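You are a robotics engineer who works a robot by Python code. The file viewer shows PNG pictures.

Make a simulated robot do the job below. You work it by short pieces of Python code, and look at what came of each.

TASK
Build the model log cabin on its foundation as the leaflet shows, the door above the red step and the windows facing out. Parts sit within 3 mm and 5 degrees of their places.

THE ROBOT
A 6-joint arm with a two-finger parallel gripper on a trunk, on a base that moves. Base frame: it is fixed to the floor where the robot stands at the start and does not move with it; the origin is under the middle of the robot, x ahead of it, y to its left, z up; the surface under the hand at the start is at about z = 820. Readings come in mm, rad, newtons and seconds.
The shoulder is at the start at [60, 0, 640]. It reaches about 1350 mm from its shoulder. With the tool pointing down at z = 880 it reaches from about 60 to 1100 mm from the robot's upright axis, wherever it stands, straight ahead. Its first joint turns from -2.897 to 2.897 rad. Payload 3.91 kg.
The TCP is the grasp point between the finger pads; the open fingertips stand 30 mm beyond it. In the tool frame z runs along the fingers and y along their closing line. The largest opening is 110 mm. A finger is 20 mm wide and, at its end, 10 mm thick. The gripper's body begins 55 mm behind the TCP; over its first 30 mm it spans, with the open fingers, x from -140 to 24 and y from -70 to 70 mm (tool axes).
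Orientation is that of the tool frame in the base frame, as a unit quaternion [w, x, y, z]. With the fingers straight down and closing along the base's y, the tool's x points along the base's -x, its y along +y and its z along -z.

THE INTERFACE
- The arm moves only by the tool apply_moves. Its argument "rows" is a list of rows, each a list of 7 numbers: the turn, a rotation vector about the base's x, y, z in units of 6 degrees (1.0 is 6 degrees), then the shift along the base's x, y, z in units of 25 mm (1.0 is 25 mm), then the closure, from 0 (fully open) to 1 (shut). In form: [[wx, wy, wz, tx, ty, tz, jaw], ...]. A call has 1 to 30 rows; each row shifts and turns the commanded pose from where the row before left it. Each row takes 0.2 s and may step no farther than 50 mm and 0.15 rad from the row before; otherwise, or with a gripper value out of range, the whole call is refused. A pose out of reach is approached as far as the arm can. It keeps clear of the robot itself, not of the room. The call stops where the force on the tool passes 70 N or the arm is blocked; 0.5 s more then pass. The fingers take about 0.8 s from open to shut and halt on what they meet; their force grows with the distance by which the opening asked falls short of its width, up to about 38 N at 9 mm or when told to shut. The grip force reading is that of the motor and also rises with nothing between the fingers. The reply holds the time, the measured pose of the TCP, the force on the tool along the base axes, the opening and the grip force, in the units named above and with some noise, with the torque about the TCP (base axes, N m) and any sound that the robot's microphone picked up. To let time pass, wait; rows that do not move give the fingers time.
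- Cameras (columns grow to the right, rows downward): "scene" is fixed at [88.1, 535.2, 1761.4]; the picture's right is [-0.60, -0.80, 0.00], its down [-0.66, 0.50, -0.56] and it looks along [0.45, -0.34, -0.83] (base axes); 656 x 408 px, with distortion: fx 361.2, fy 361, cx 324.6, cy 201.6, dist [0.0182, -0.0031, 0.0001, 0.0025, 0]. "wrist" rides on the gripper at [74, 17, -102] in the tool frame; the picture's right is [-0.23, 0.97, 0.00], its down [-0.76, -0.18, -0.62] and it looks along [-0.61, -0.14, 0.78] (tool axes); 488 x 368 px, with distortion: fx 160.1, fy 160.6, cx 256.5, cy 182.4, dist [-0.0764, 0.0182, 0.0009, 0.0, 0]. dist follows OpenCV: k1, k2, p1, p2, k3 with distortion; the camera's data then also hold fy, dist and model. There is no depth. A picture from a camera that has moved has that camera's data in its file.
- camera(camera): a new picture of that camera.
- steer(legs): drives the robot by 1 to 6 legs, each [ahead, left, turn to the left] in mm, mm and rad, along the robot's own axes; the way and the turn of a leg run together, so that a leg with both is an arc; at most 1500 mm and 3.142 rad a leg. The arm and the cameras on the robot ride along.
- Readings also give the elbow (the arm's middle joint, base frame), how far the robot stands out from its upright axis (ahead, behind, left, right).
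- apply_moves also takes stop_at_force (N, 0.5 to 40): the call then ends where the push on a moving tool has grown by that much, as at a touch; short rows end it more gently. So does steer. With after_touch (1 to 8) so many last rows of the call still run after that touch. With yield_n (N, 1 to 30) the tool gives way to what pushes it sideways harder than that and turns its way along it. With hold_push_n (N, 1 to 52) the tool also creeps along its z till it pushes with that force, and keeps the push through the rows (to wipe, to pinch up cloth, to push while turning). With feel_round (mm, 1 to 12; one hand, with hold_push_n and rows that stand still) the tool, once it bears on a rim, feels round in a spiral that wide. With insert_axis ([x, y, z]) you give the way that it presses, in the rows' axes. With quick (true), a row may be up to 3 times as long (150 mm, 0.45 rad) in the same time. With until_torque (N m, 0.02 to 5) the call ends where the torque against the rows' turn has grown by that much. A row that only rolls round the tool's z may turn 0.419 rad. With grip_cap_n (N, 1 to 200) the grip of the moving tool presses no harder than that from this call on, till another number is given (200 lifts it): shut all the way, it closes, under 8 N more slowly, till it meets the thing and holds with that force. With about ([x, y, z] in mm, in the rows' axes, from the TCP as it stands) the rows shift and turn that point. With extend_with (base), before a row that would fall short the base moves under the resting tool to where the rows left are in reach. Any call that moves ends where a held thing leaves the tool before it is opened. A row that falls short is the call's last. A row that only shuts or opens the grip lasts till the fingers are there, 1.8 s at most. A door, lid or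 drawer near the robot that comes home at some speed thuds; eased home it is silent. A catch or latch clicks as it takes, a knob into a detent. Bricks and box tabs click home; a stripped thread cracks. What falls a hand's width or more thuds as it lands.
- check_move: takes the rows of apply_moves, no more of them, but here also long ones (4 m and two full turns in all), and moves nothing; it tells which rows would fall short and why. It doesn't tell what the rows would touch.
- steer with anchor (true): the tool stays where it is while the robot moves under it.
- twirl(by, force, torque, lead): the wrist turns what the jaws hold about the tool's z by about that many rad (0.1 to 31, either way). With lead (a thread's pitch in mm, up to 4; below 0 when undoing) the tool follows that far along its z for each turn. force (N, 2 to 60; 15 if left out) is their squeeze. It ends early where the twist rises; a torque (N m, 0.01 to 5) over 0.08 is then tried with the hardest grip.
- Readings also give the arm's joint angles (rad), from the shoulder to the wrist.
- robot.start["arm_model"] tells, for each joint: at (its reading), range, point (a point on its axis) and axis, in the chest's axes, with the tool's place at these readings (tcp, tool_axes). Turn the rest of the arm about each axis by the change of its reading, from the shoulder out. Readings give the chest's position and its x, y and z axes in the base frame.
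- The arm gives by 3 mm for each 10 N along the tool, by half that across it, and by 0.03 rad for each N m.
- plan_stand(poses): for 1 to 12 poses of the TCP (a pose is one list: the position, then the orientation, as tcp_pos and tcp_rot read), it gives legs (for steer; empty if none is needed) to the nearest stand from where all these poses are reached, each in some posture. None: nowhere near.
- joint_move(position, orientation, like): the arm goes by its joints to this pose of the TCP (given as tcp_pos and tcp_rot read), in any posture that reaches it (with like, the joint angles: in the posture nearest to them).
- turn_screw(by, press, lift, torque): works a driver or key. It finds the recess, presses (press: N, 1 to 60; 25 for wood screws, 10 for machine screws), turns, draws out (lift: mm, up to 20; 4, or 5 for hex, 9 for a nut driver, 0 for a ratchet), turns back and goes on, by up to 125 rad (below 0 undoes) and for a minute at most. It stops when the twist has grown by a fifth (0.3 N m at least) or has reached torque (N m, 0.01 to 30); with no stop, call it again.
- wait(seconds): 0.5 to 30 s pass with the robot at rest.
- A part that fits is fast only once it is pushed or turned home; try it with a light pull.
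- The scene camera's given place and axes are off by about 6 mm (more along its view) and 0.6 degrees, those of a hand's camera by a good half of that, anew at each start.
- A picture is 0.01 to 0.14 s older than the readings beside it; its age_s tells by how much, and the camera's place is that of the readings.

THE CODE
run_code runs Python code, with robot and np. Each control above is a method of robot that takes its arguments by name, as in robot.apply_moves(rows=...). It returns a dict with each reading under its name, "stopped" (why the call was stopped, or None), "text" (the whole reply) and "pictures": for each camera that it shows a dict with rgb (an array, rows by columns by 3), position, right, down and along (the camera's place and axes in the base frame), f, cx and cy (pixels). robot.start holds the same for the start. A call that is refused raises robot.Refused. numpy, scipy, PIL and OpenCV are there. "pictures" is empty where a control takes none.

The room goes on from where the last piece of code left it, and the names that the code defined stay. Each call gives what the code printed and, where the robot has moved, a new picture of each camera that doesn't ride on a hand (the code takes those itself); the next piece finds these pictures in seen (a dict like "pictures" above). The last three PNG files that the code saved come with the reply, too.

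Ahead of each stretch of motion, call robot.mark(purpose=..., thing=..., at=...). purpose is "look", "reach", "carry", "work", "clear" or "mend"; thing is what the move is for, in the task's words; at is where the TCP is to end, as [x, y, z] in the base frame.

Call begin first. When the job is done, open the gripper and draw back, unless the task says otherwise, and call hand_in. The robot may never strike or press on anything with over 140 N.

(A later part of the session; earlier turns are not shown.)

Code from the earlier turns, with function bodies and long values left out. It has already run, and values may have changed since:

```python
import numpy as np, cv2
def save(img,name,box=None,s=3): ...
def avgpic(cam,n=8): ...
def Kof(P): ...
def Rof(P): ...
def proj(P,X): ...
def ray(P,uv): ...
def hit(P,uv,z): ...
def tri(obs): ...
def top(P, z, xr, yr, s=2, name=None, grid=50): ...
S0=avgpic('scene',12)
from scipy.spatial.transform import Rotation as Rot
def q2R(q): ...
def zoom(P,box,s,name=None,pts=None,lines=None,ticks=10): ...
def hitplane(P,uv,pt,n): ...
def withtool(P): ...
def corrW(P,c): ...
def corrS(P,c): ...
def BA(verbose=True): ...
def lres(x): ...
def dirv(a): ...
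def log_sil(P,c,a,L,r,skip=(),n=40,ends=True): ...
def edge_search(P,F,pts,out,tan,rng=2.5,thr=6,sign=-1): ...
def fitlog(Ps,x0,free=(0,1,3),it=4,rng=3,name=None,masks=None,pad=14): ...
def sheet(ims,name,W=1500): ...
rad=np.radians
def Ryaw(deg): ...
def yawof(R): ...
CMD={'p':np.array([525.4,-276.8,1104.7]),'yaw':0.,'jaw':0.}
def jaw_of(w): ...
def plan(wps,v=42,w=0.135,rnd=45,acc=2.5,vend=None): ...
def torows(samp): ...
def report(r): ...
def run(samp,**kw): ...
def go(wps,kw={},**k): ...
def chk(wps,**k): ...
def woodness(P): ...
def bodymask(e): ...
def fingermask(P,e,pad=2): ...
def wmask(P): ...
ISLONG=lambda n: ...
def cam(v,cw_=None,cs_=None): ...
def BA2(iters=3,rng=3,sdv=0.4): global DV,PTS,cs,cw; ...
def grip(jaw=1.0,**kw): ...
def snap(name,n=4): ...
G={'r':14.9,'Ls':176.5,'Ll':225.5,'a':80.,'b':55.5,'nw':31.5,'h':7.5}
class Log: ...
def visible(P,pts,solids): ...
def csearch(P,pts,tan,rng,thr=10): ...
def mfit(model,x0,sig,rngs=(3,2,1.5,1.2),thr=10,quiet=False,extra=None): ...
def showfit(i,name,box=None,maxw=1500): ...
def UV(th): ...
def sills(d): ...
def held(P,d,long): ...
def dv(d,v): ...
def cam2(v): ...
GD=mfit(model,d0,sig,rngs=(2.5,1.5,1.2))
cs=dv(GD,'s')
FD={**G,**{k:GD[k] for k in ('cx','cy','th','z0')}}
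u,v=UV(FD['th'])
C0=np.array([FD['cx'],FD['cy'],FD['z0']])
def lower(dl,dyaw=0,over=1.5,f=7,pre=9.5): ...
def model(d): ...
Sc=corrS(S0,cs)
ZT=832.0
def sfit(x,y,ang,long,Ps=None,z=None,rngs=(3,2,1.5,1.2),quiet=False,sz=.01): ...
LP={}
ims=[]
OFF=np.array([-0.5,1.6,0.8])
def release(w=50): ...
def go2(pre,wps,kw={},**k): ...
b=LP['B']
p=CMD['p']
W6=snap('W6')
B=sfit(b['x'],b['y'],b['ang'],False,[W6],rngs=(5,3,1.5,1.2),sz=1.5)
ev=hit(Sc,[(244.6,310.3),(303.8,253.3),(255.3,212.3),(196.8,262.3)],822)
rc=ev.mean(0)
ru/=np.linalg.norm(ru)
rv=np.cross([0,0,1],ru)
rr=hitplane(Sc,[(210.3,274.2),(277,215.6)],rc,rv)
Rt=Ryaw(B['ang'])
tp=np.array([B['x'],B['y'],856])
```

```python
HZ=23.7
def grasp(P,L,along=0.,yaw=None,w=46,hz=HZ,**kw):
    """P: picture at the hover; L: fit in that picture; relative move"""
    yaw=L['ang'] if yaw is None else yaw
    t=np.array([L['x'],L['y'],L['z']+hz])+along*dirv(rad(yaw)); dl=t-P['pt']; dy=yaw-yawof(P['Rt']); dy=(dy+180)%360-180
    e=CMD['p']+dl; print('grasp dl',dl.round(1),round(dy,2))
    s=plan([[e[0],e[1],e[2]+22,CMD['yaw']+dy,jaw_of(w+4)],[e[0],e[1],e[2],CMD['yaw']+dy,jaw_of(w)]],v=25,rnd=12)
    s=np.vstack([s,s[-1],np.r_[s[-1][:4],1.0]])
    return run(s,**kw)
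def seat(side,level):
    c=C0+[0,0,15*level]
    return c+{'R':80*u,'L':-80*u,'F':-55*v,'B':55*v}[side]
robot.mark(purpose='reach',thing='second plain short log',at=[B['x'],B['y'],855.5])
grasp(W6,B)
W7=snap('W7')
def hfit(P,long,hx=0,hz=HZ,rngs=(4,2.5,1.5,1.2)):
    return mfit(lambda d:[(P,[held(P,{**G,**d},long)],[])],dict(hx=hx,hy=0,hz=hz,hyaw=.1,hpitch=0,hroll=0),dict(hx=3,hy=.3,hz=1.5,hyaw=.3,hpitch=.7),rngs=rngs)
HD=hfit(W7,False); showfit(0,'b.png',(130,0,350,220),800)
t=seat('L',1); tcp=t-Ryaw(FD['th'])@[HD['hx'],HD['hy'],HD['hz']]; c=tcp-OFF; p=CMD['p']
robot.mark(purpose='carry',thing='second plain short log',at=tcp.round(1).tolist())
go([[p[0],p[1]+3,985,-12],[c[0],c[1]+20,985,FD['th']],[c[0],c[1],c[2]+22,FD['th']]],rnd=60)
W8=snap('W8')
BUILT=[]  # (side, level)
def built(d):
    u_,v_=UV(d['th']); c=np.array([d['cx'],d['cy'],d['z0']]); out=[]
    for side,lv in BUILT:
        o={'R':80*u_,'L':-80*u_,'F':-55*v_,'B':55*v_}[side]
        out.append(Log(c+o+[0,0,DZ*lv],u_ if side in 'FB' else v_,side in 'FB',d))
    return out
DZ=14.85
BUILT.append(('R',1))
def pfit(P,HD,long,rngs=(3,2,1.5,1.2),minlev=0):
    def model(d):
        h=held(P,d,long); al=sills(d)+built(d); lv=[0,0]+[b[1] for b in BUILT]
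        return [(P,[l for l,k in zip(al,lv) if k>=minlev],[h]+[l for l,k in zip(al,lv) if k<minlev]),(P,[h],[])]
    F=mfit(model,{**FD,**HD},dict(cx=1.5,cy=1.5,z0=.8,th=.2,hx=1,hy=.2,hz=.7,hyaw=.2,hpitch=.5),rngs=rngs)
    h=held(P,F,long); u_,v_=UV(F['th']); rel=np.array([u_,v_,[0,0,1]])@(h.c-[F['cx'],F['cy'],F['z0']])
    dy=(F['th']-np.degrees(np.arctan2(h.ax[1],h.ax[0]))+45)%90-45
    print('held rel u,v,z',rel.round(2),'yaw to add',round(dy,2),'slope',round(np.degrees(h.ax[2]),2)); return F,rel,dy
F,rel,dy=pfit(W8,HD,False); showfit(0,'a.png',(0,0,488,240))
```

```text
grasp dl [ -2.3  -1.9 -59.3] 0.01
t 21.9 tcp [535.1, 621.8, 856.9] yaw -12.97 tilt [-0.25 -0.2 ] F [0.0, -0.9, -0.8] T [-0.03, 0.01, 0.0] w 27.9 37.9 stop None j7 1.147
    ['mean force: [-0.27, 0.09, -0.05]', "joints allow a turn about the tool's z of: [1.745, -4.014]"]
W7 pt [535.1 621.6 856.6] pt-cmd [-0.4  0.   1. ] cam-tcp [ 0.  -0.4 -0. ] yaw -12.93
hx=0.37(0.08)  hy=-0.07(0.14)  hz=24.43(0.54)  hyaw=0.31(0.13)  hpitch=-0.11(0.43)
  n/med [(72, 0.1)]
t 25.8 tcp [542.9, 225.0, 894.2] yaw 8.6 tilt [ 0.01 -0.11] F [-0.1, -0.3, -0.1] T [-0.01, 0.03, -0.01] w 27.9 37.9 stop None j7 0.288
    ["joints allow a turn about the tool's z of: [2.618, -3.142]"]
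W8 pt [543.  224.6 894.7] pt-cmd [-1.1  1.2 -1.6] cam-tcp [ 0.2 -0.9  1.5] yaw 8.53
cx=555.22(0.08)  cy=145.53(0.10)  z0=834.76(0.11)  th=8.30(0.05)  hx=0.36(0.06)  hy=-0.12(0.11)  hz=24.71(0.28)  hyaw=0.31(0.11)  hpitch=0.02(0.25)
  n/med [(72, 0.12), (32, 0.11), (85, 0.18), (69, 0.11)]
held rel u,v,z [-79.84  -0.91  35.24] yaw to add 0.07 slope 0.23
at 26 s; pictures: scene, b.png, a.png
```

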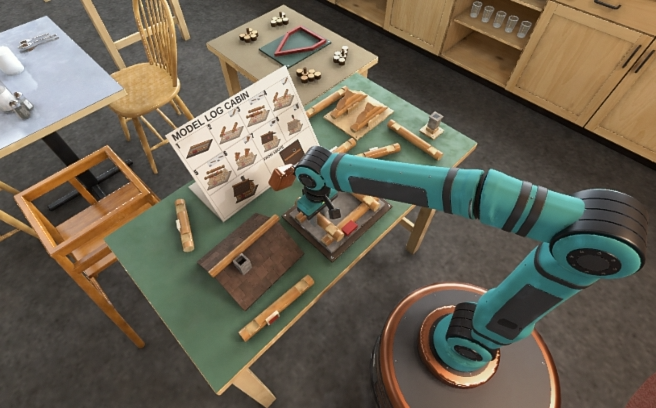

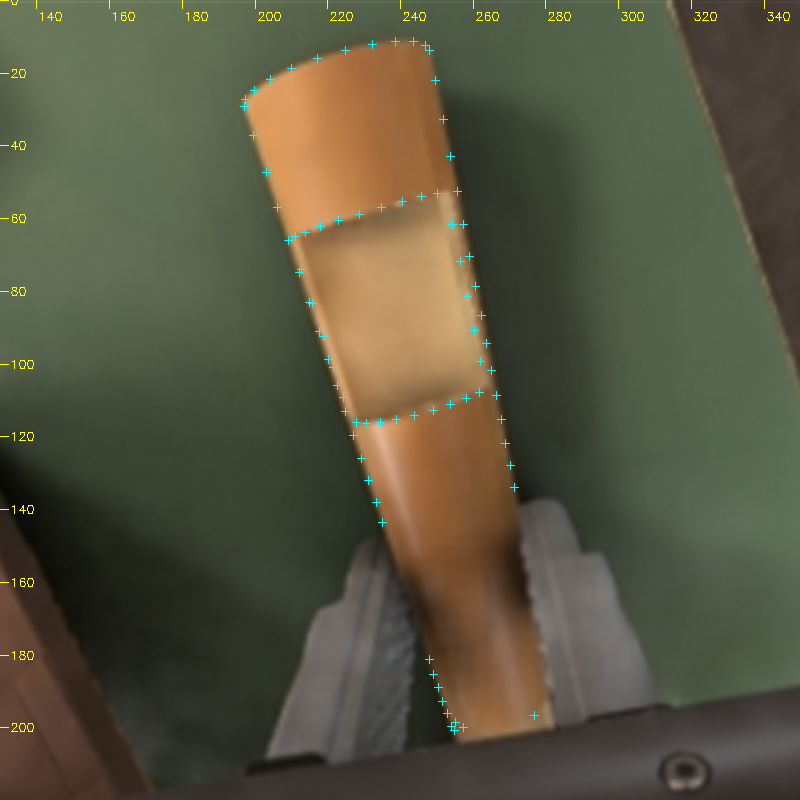

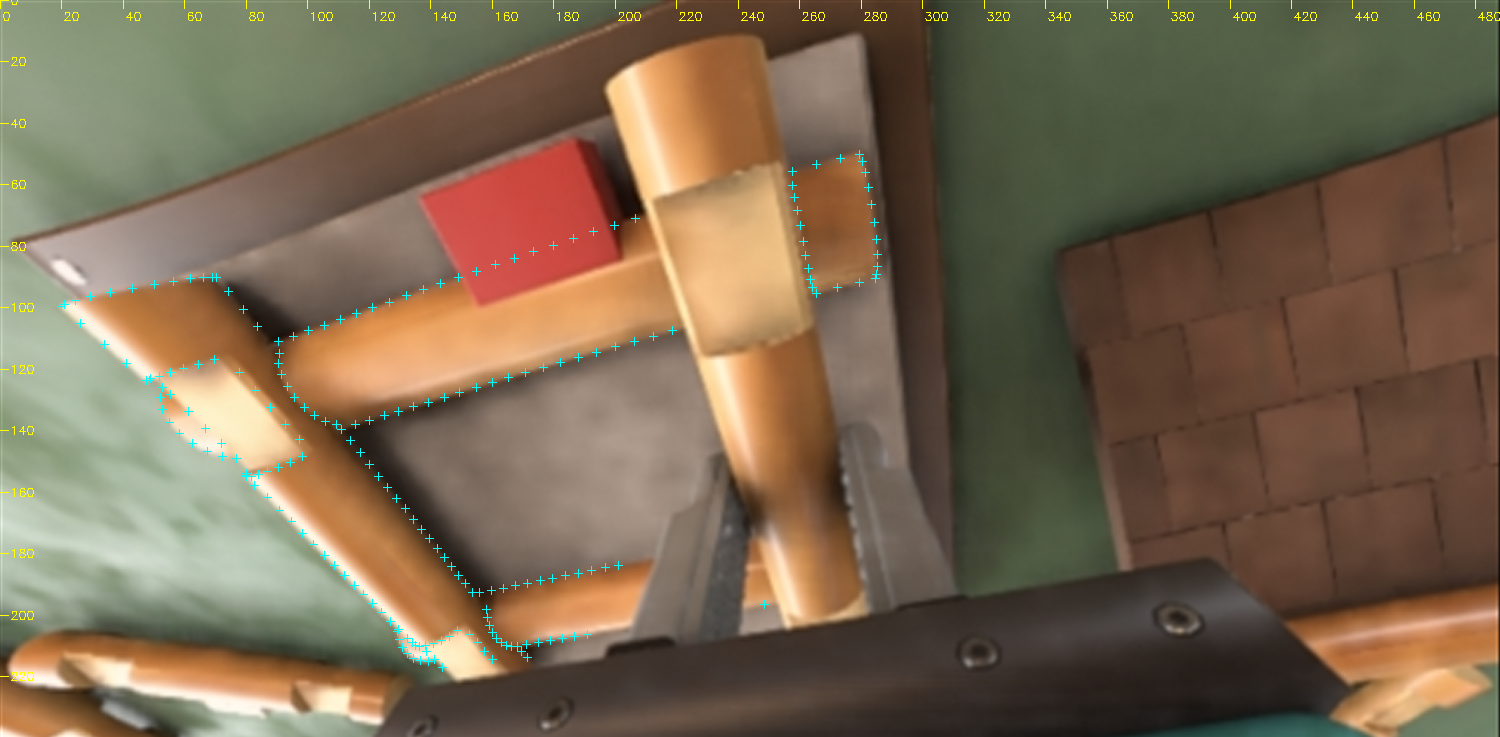

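```python
def notchview(P,H,long,hx_n=None,s=14):
    n=(80 if long else 55)+H['hx']
    xs=np.arange(n+18,n-18,-1/s); ys=np.arange(-18,18,1/s); X,Y=np.meshgrid(xs,ys,indexing='ij')
    T=np.stack([X,Y+H['hy'],np.full_like(X,H['hz']-7.5)],-1)
    uv=proj(P,T@P['Rt'].T+P['pt']).astype(np.float32); im=cv2.remap(P['rgb'],uv[...,0],uv[...,1],cv2.INTER_CUBIC).copy()
    for y in range(-16,17,2):
        c=int((y+18)*s); cv2.line(im,(c,0),(c,8),(0,0,255),1); cv2.putText(im,str(y),(c-8,22),0,.35,(0,0,255),1)
    return im
sheet([notchview(cam2('W2'),GD,False),notchview(cam2('W4'),GD,False),notchview(cam2('W5'),GD,False),notchview(W7,HD,False),notchview(W8,F,False)],'a.png',1600)
# true motion between W6 and W7, from the door log
for P in (W6,W7): sfit(408,454,-84.5,True,[P],rngs=(5,3,2,1.5),sz=1)
```

```text
x=405.97(0.11)  y=453.05(0.18)  z=831.25(0.21)  ang=-84.35(0.04)  roll=-0.00(0.01)
  n/med [(131, 0.1)]
x=406.69(0.36)  y=453.17(0.66)  z=831.57(0.70)  ang=-85.05(0.11)  roll=-0.00(0.01)
  n/med [(25, 0.42)]
at 26 s; pictures: a.png
```

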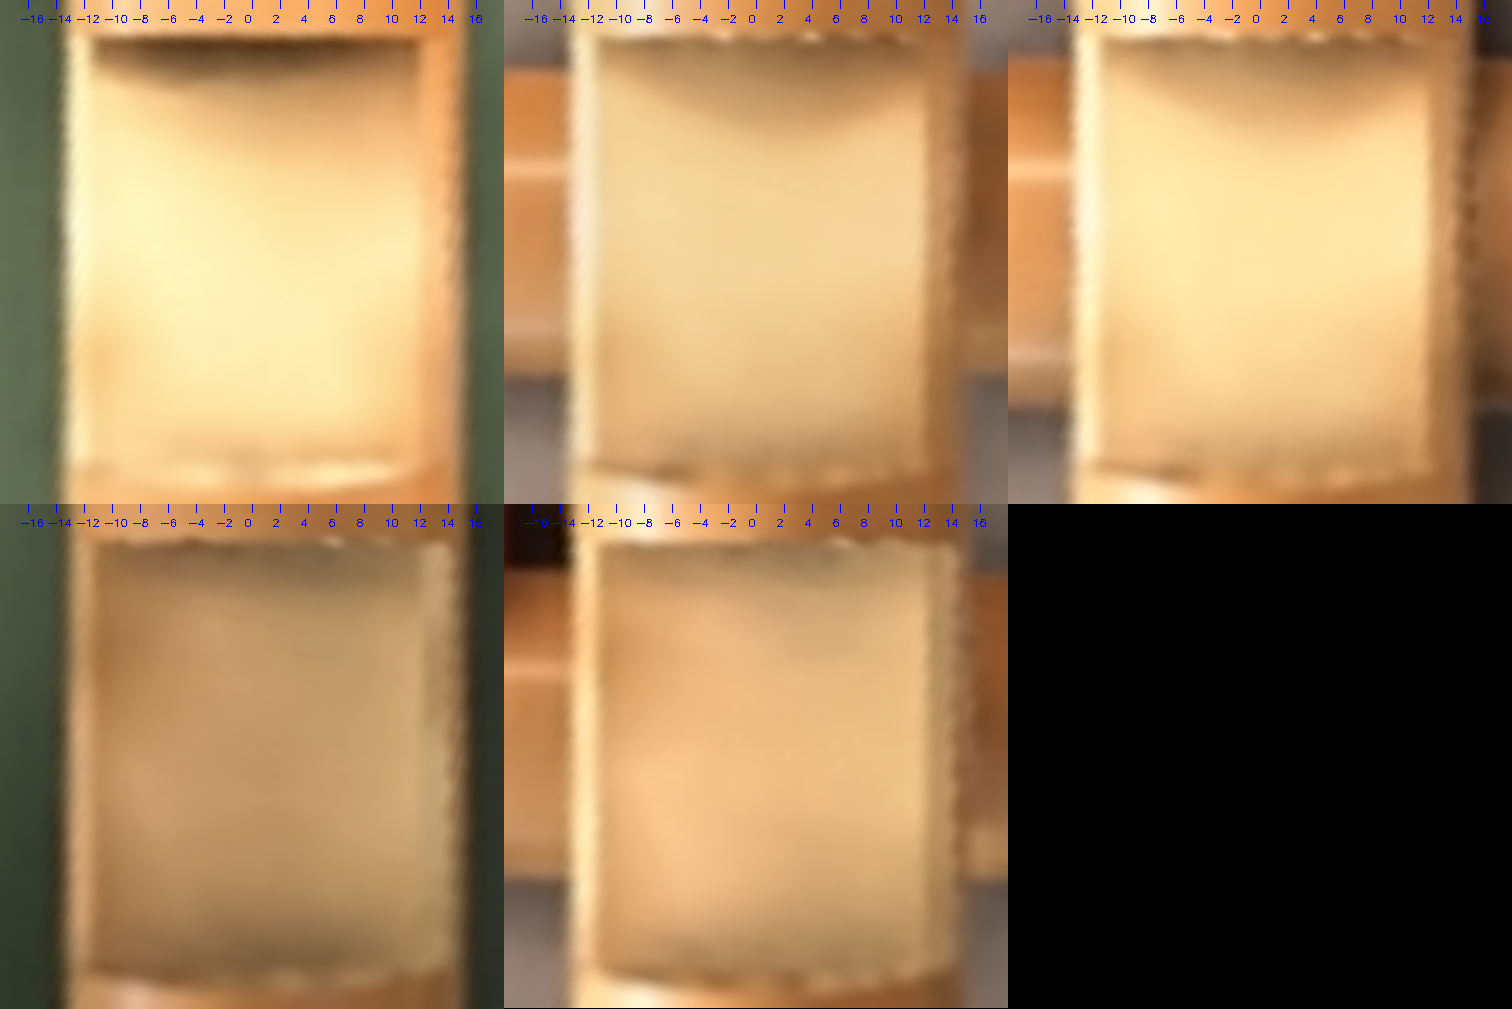

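```python
def place(side,level,rel,dy,zt=None,**k):
    want=np.array({'R':[80,0],'L':[-80,0],'F':[0,-55],'B':[0,55]}[side]+[DZ*level if zt is None else zt]); e=want-rel
    return lower(u*e[0]+v*e[1]+np.array([0,0,e[2]]),dy,**k)
place('L',1,rel,dy)
W9=snap('W9'); F,rel,dy=pfit(W9,{k:F[k] for k in HD},False); showfit(0,'a.png',(0,0,488,240))
```

```text
aim cmd [545.  223.6 875.9]
t 27.8 tcp [543.9, 224.2, 875.3] yaw 8.6 tilt [ 0.01 -0.11] F [-0.9, 0.9, -0.5] T [-0.01, 0.03, 0.0] w 27.9 38.0 stop None j7 0.288
    ["joints allow a turn about the tool's z of: [2.618, -3.142]"]
W9 pt [543.4 224.4 875.7] pt-cmd [-1.6  0.7  1.2] cam-tcp [-1.   0.4  1.3] yaw 8.49
cx=553.75(0.07)  cy=145.09(0.11)  z0=835.46(0.10)  th=8.34(0.05)  hx=0.37(0.06)  hy=-0.15(0.11)  hz=24.74(0.28)  hyaw=0.32(0.11)  hpitch=0.06(0.26)
  n/med [(65, 0.1), (18, 0.11), (65, 0.18), (70, 0.16)]
held rel u,v,z [-79.78   0.91  15.49] yaw to add 0.16 slope -0.01
at 28 s; pictures: scene, a.png
```

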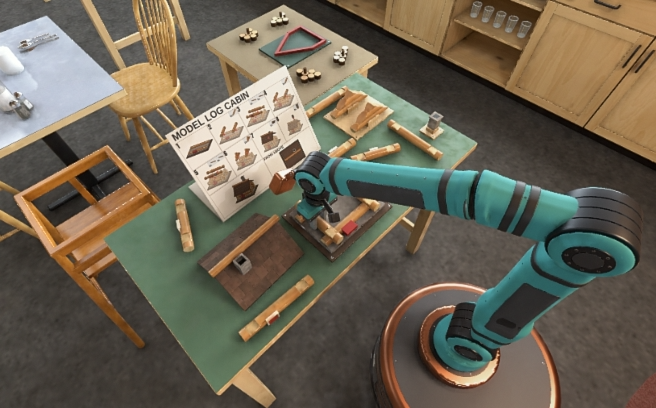

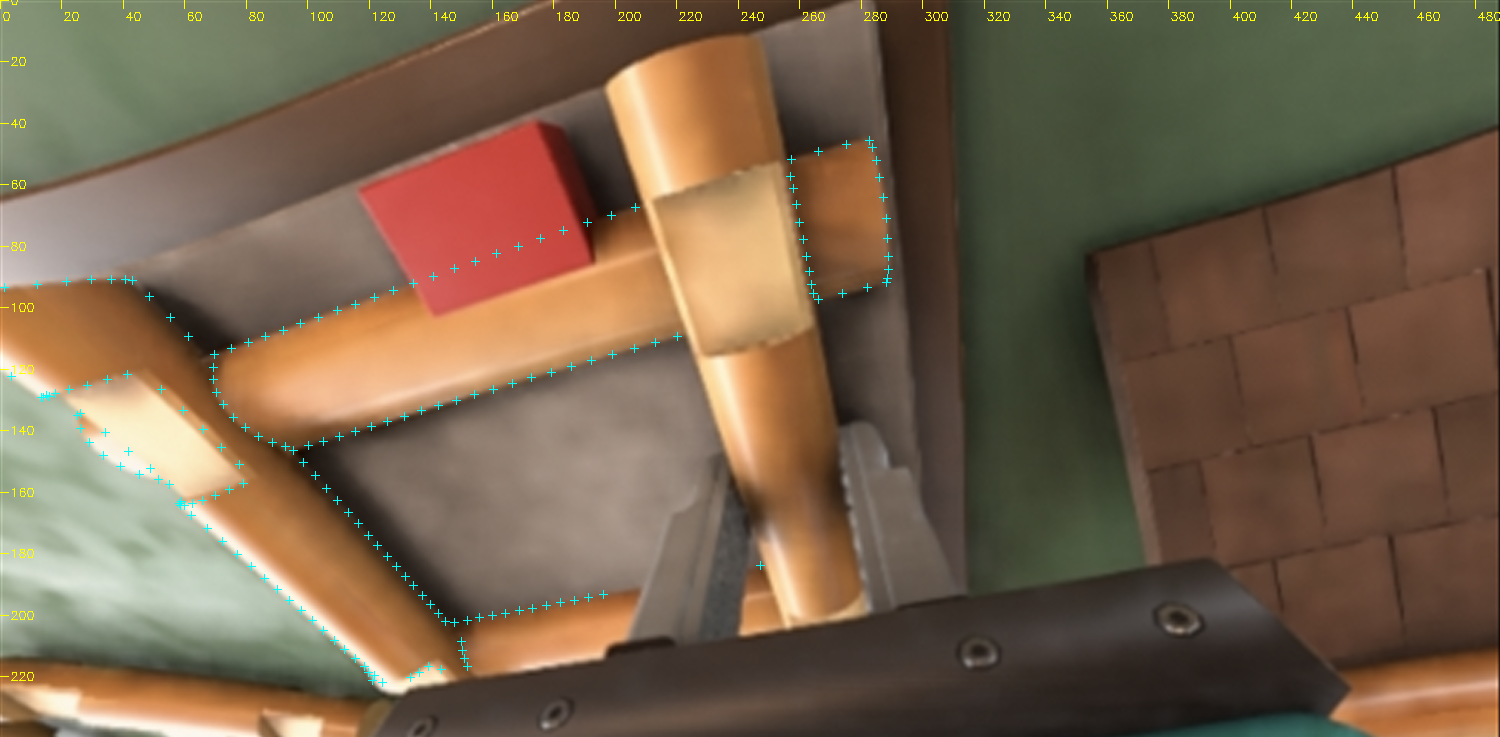

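```python
p=CMD['p']-0.7*v-[0,0,1.3]
robot.mark(purpose='clear',thing='second plain short log',at=[544,224,925])
run([np.r_[p,CMD['yaw'],1],np.r_[p,CMD['yaw'],1],np.r_[p,CMD['yaw'],jaw_of(52)]])
BUILT.append(('L',1))
OFF=np.array([-0.8,1.2,0.5])
e=dict(x=406.3,y=453.1,ang=-84.4); gp=np.array([e['x'],e['y'],0])+4*dirv(rad(e['ang']))
robot.mark(purpose='reach',thing='door log',at=[gp[0],gp[1],856])
go([[p[0],p[1],945,8],[420,410,950,-75],[gp[0]-OFF[0],gp[1]-OFF[1],915,e['ang'],jaw_of(62)]],rnd=50)
W10=snap('W10'); E=sfit(e['x'],e['y'],e['ang'],True,[W10],rngs=(4,3,1.5,1.2),sz=1.5)
showfit(0,'a.png',(0,0,488,240)); zoom(W10,(190,60,320,200),8,'b.png')
```

```text
t 28.7 tcp [543.1, 224.6, 872.5] yaw 8.6 tilt [-0.11 -0.12] F [-0.2, 0.0, 0.1] T [-0.01, 0.01, 0.03] w 51.8 0.0 stop None j7 0.288
    ['mean force: [0.41, -0.03, 0.78]', "joints allow a turn about the tool's z of: [2.618, -3.142]"]
t 32.5 tcp [407.1, 449.0, 915.9] yaw -84.49 tilt [ 0.01 -0.16] F [0.7, 0.4, 0.1] T [-0.01, 0.0, 0.02] w 62.3 0.0 stop None j7 2.389
    ["joints allow a turn about the tool's z of: [0.524, -5.411]"]
W10 pt [407.2 448.5 916. ] pt-cmd [-0.3  0.6  1. ] cam-tcp [ 0.1 -0.9  0.8] yaw -84.46
x=406.47(0.10)  y=453.06(0.08)  z=831.70(0.28)  ang=-84.35(0.09)  roll=0.00(0.01)
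  n/med [(112, 0.11)]
at 32 s; pictures: scene, a.png, b.png
```

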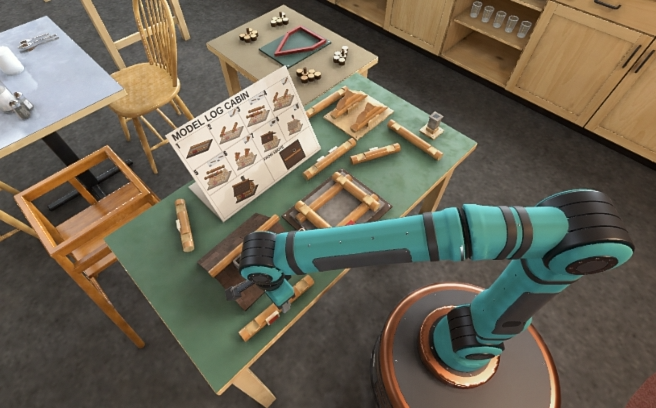

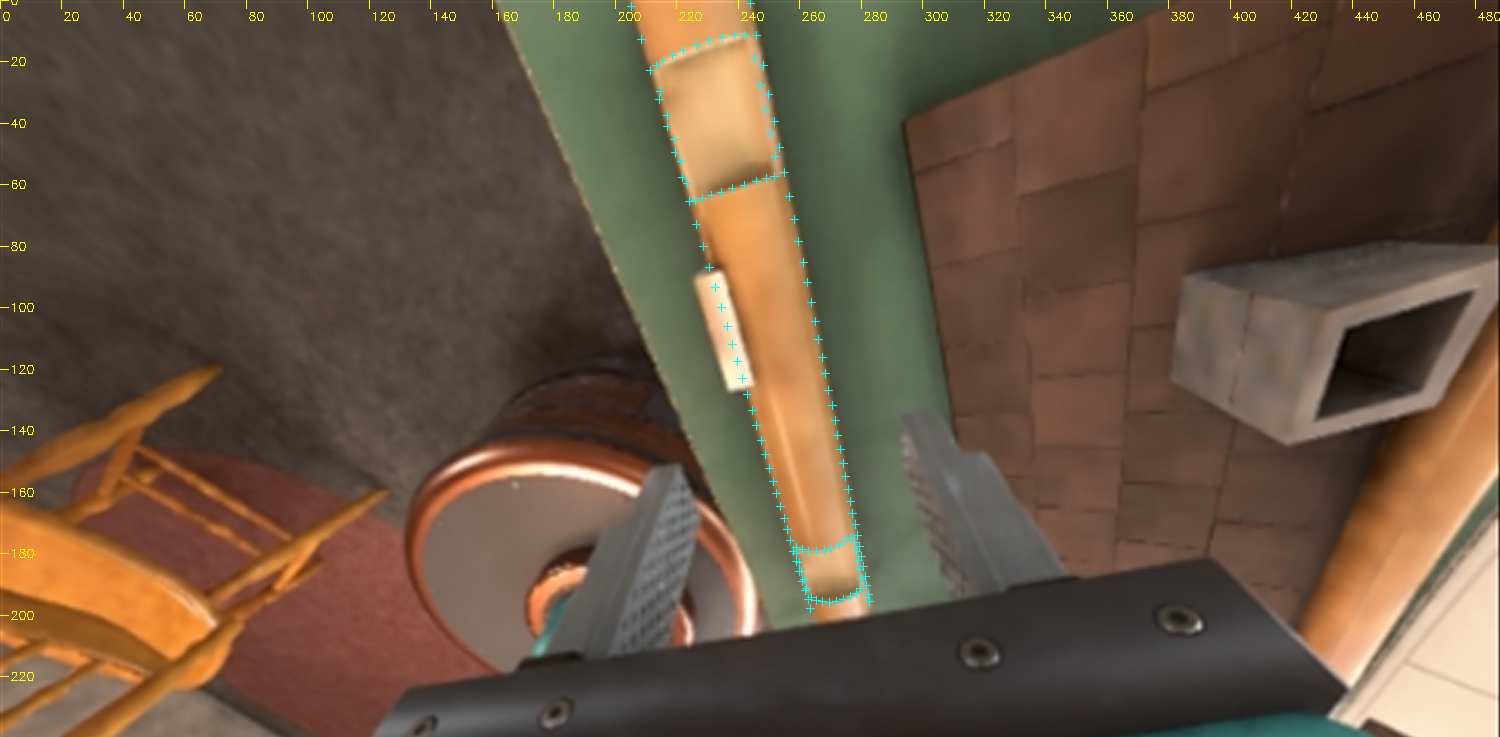

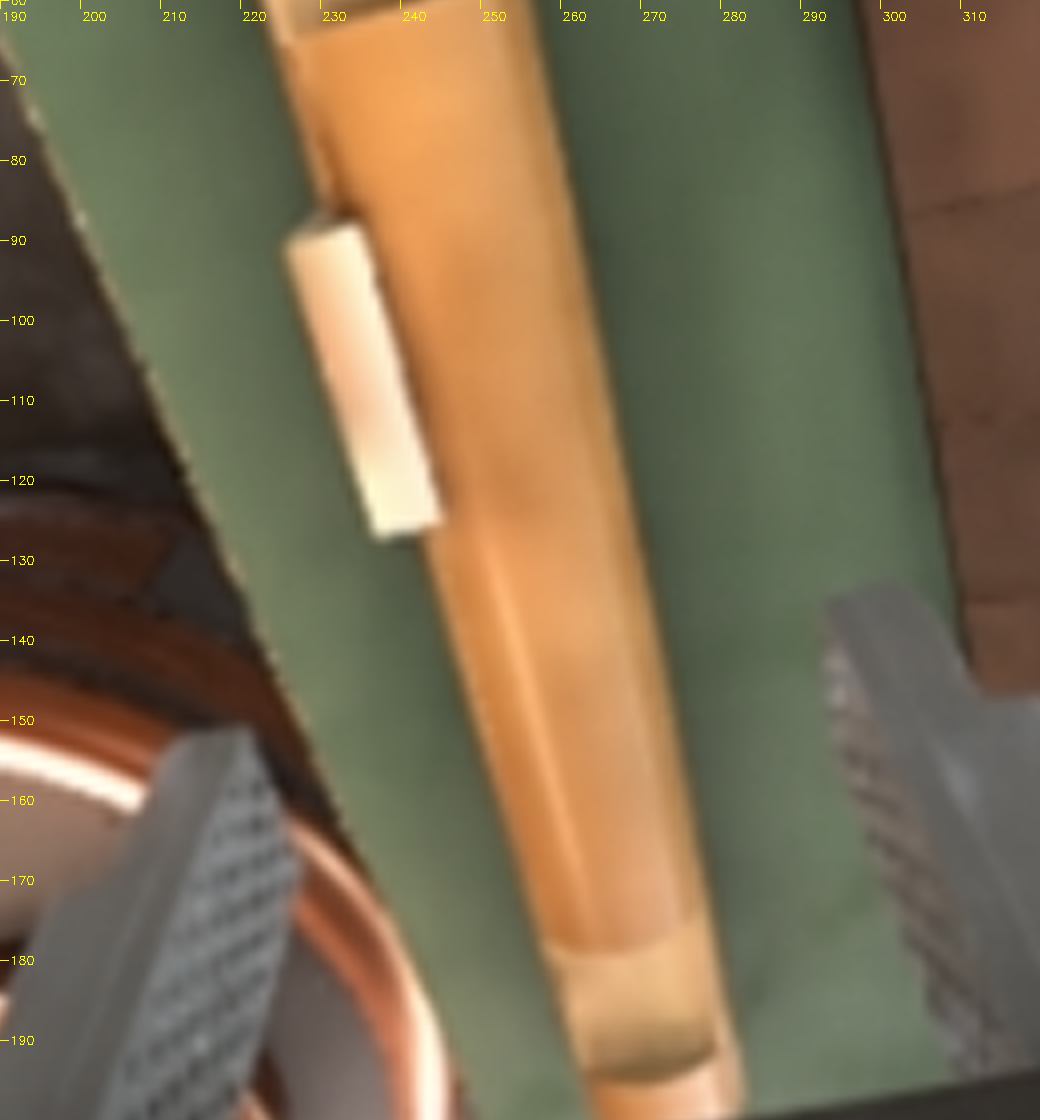

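```python
def inlog(X,L):
    a=dirv(rad(L['ang'])); return (np.array([a,np.cross([0,0,1],a),[0,0,1]])@(np.atleast_2d(X)-[L['x'],L['y'],L['z']]).T).T.round(1)
q=inlog(hit(W10,[(225.6,90.7),(235,88),(236.7,127.3),(245.3,125)],845),E); print(q)
along=max(q[:,0])+10+5; print('along',along)
assert along<14
robot.mark(purpose='reach',thing='door log',at=[407,447,855.5])
grasp(W10,E,along=along,w=50)
W11=snap('W11'); HD=hfit(W11,True,hx=along); showfit(0,'b.png',(130,0,350,220),800)
```

```text
[[-45.5 -18.5  13.3]
 [-45.5  -9.3  13.3]
 [ -9.4 -19.1  13.3]
 [ -9.5  -9.5  13.3]]
along 5.6
grasp dl [ -0.1  -1.1 -60.6] 0.11
t 34.9 tcp [407.2, 448.2, 854.7] yaw -84.32 tilt [-0.16 -0.01] F [0.0, -0.7, -0.3] T [0.04, 0.01, 0.0] w 28.2 37.6 stop None j7 2.384
    ['mean force: [-0.12, -0.29, 0.28]', "joints allow a turn about the tool's z of: [0.524, -5.236]"]
W11 pt [407.5 447.9 855.5] pt-cmd [0.1 1.1 1.1] cam-tcp [ 0.5 -0.6  2. ] yaw -84.47
hx=5.28(0.14)  hy=-0.04(0.16)  hz=22.84(0.76)  hyaw=-0.06(0.15)  hpitch=0.36(0.53)
  n/med [(40, 0.11)]
at 35 s; pictures: scene, b.png
```

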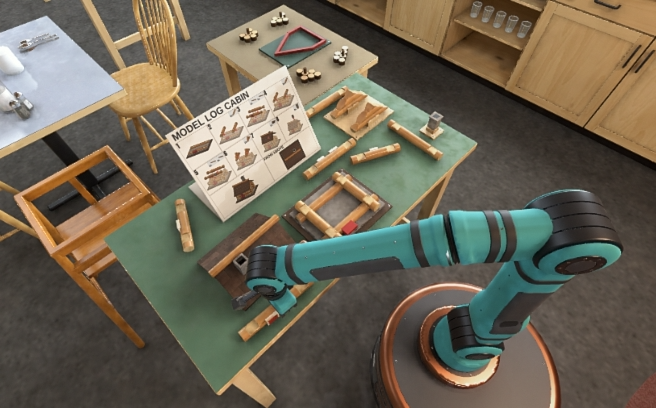

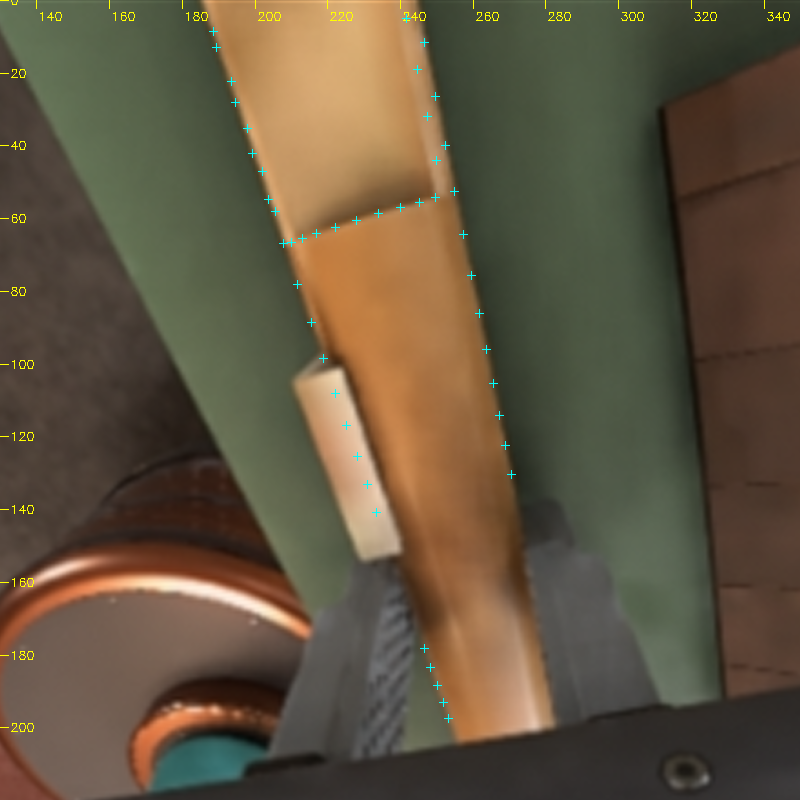

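```python
def carry(side,level,HD,yaw,thing,zc,via=(),up=22,rnd=50):
    t=seat(side,0)+[0,0,DZ*level]; tcp=t-Ryaw(yaw)@[HD['hx'],HD['hy'],HD['hz']]; c=tcp-OFF; p=CMD['p']
    robot.mark(purpose='carry',thing=thing,at=tcp.round(1).tolist())
    return go([[p[0],p[1],zc,CMD['yaw']]]+list(via)+[[c[0],c[1],max(zc,c[2]+up+25),yaw],[c[0],c[1],c[2]+up,yaw]],rnd=rnd)
HD['hpitch']=0; HD['hz']=23.3
carry('F',2,HD,FD['th']-90,'door log',935)
W12=snap('W12'); F,rel,dy=pfit(W12,HD,True); showfit(0,'a.png',(0,0,488,240)); zoom(W12,(330,130,488,368),5,'b.png')
```

```text
t 38.6 tcp [503.3, 132.3, 910.4] yaw -81.56 tilt [0. 0.] F [0.7, 0.2, -1.3] T [0.0, 0.05, 0.02] w 28.2 37.5 stop None j7 1.717
    ["joints allow a turn about the tool's z of: [1.222, -4.712]"]
W12 pt [503.1 132.3 910.8] pt-cmd [1.1 1.  0.6] cam-tcp [-0.3  0.   1.4] yaw -81.61
cx=555.53(0.09)  cy=143.90(0.07)  z0=836.25(0.16)  th=8.26(0.05)  hx=5.29(0.11)  hy=-0.02(0.13)  hz=23.01(0.52)  hyaw=-0.08(0.12)  hpitch=0.21(0.40)
  n/med [(0, 0), (61, 0.19), (32, 0.2), (50, 0.08), (40, 0.11)]
held rel u,v,z [ -1.27 -53.53  51.55] yaw to add -0.21 slope 0.01
at 39 s; pictures: scene, a.png, b.png
```

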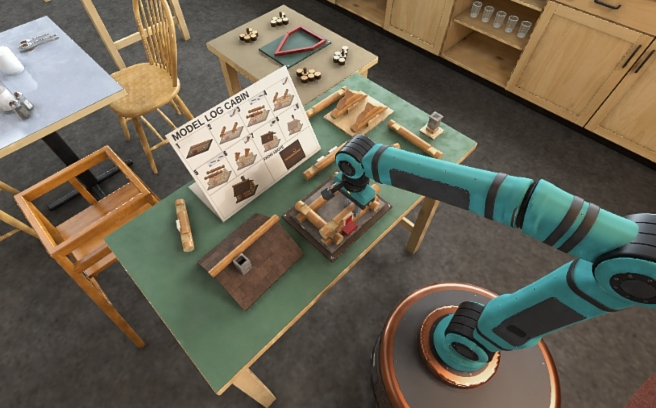

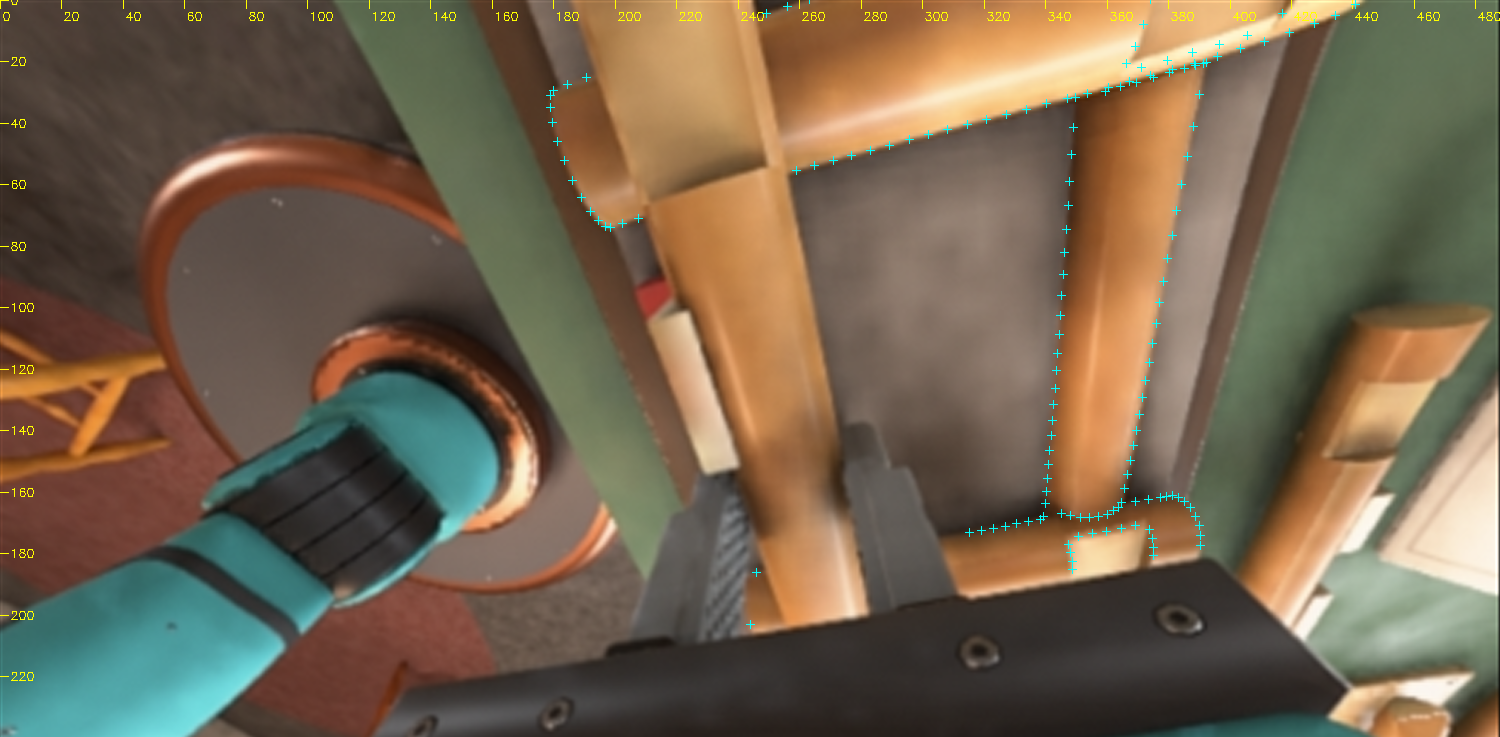

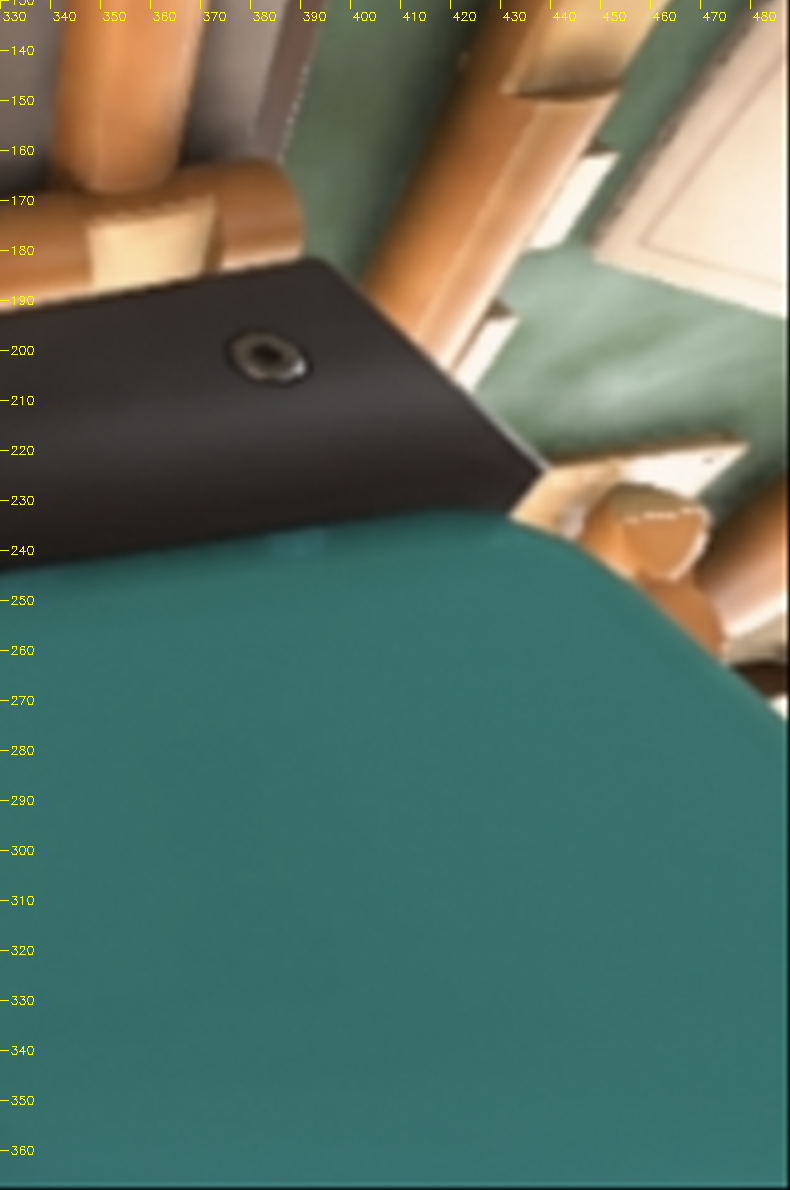

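```python
place('F',2,rel,dy,over=2.2)
W13=snap('W13'); F,rel,dy=pfit(W13,{k:F[k] for k in HD},True); showfit(0,'a.png',(0,0,488,240))
```

```text
aim cmd [500.8 129.8 888.4]
t 40.6 tcp [500.1, 131.6, 888.1] yaw -81.56 tilt [0. 0.] F [0.8, -0.2, 4.7] T [0.01, 0.03, 0.01] w 28.2 38.2 stop None j7 1.716
    ["joints allow a turn about the tool's z of: [1.222, -4.712]"]
W13 pt [500.1 131.2 889.3] pt-cmd [-0.7  1.4  3.2] cam-tcp [-0.1 -0.8  2.9] yaw -81.59
cx=554.42(0.09)  cy=144.26(0.06)  z0=836.29(0.13)  th=8.38(0.05)  hx=5.29(0.11)  hy=0.03(0.13)  hz=22.81(0.52)  hyaw=-0.07(0.12)  hpitch=0.31(0.40)
  n/med [(11, 0.7), (59, 0.11), (17, 0.21), (42, 0.1), (42, 0.1)]
held rel u,v,z [ -0.26 -55.64  30.22] yaw to add -0.1 slope -0.29
at 41 s; pictures: scene, a.png
```

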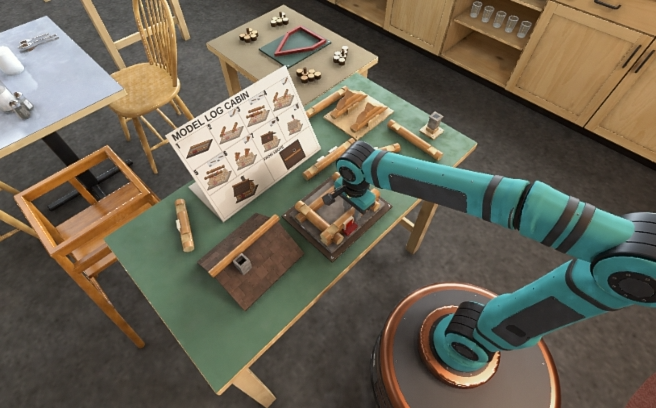

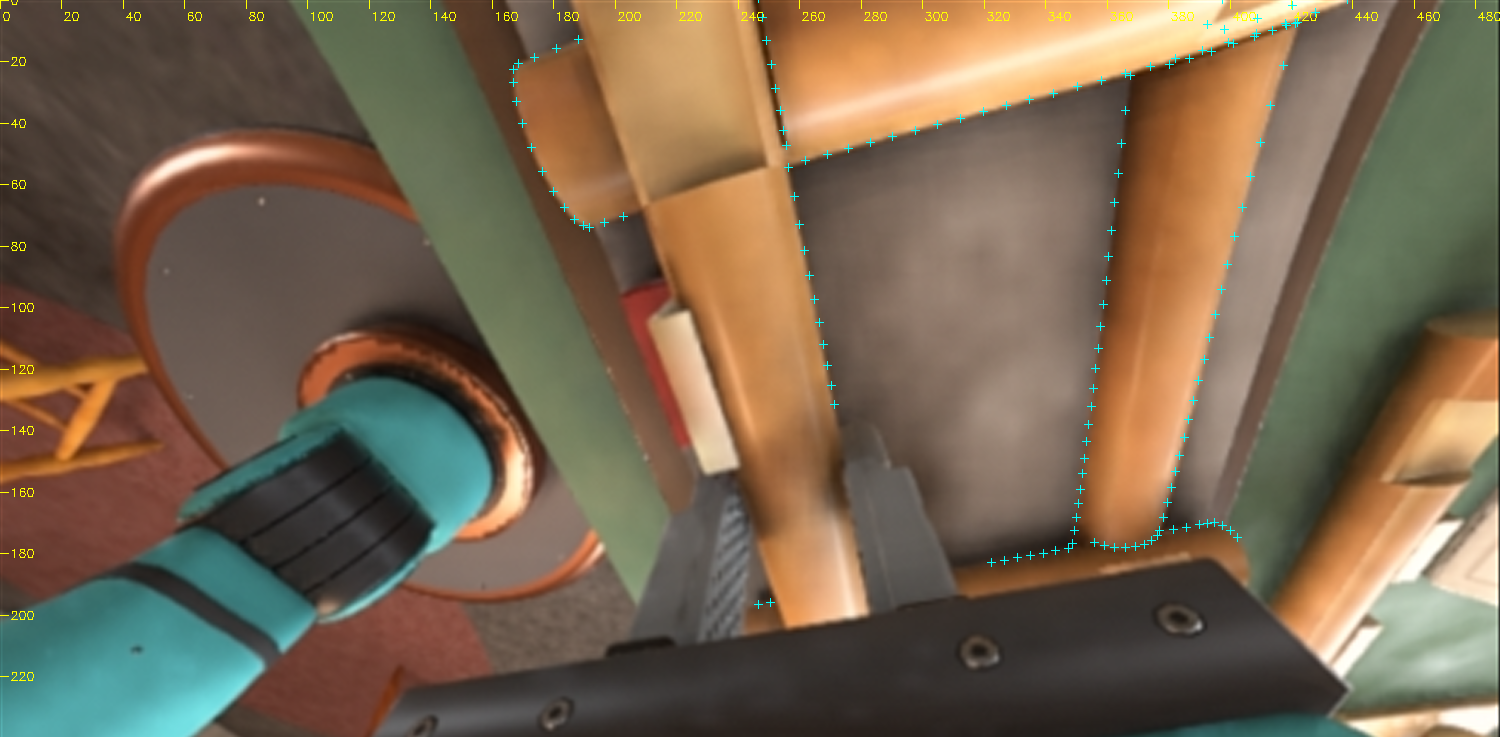

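```python
DZ=15.0
def letgo(thing,w=52,zup=45):
    p=CMD['p']; robot.mark(purpose='clear',thing=thing,at=[round(float(a),1) for a in (p[0],p[1],p[2]+zup)])
    return run(release(w))
def reach(L,thing,yaw,zc,along=0,via=(),w=60,zh=915,rnd=50):
    gp=np.array([L['x'],L['y'],0])+along*dirv(rad(yaw)); p=CMD['p']
    robot.mark(purpose='reach',thing=thing,at=[round(gp[0],1),round(gp[1],1),855.5])
    return go([[p[0],p[1],zc,CMD['yaw']]]+list(via)+[[gp[0]-OFF[0],gp[1]-OFF[1],max(zc,zh+25),yaw,jaw_of(w)],[gp[0]-OFF[0],gp[1]-OFF[1],zh,yaw,jaw_of(w)]],rnd=rnd)
letgo('door log'); BUILT.append(('F',2))
g=LP['G']; reach(g,'plain long log',g['ang'],955)
W14=snap('W14'); Gf=sfit(g['x'],g['y'],g['ang'],True,[W14],rngs=(4,3,1.5,1.2),sz=1.5)
showfit(0,'a.png',(0,0,488,280))
S1=corrS(avgpic('scene',6),cs); zoom(S1,(330,50,480,200),8,'b.png')
```

```text
t 41.6 tcp [500.6, 132.0, 888.0] yaw -81.72 tilt [0. 0.] F [-0.2, 0.0, -0.7] T [0.01, -0.03, -0.03] w 52.3 0.1 stop None j7 1.717
    ['mean force: [0.26, 0.11, 0.37]', "joints allow a turn about the tool's z of: [1.222, -4.712]"]
t 46.0 tcp [624.5, -250.9, 914.0] yaw 6.42 tilt [-0.11 -0.12] F [-0.5, 0.9, 0.3] T [-0.04, -0.01, 0.03] w 59.0 0.1 stop None j7 -0.529
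    ["joints allow a turn about the tool's z of: [3.491, -2.443]"]
W14 pt [ 624.9 -250.3  914.3] pt-cmd [-2.4  2.2 -0.7] cam-tcp [0.8 1.1 1.2] yaw 6.45
x=626.82(0.09)  y=-251.00(0.11)  z=831.16(0.34)  ang=6.55(0.09)  roll=0.00(0.01)
  n/med [(111, 0.13)]
at 46 s; pictures: scene, a.png, b.png
```

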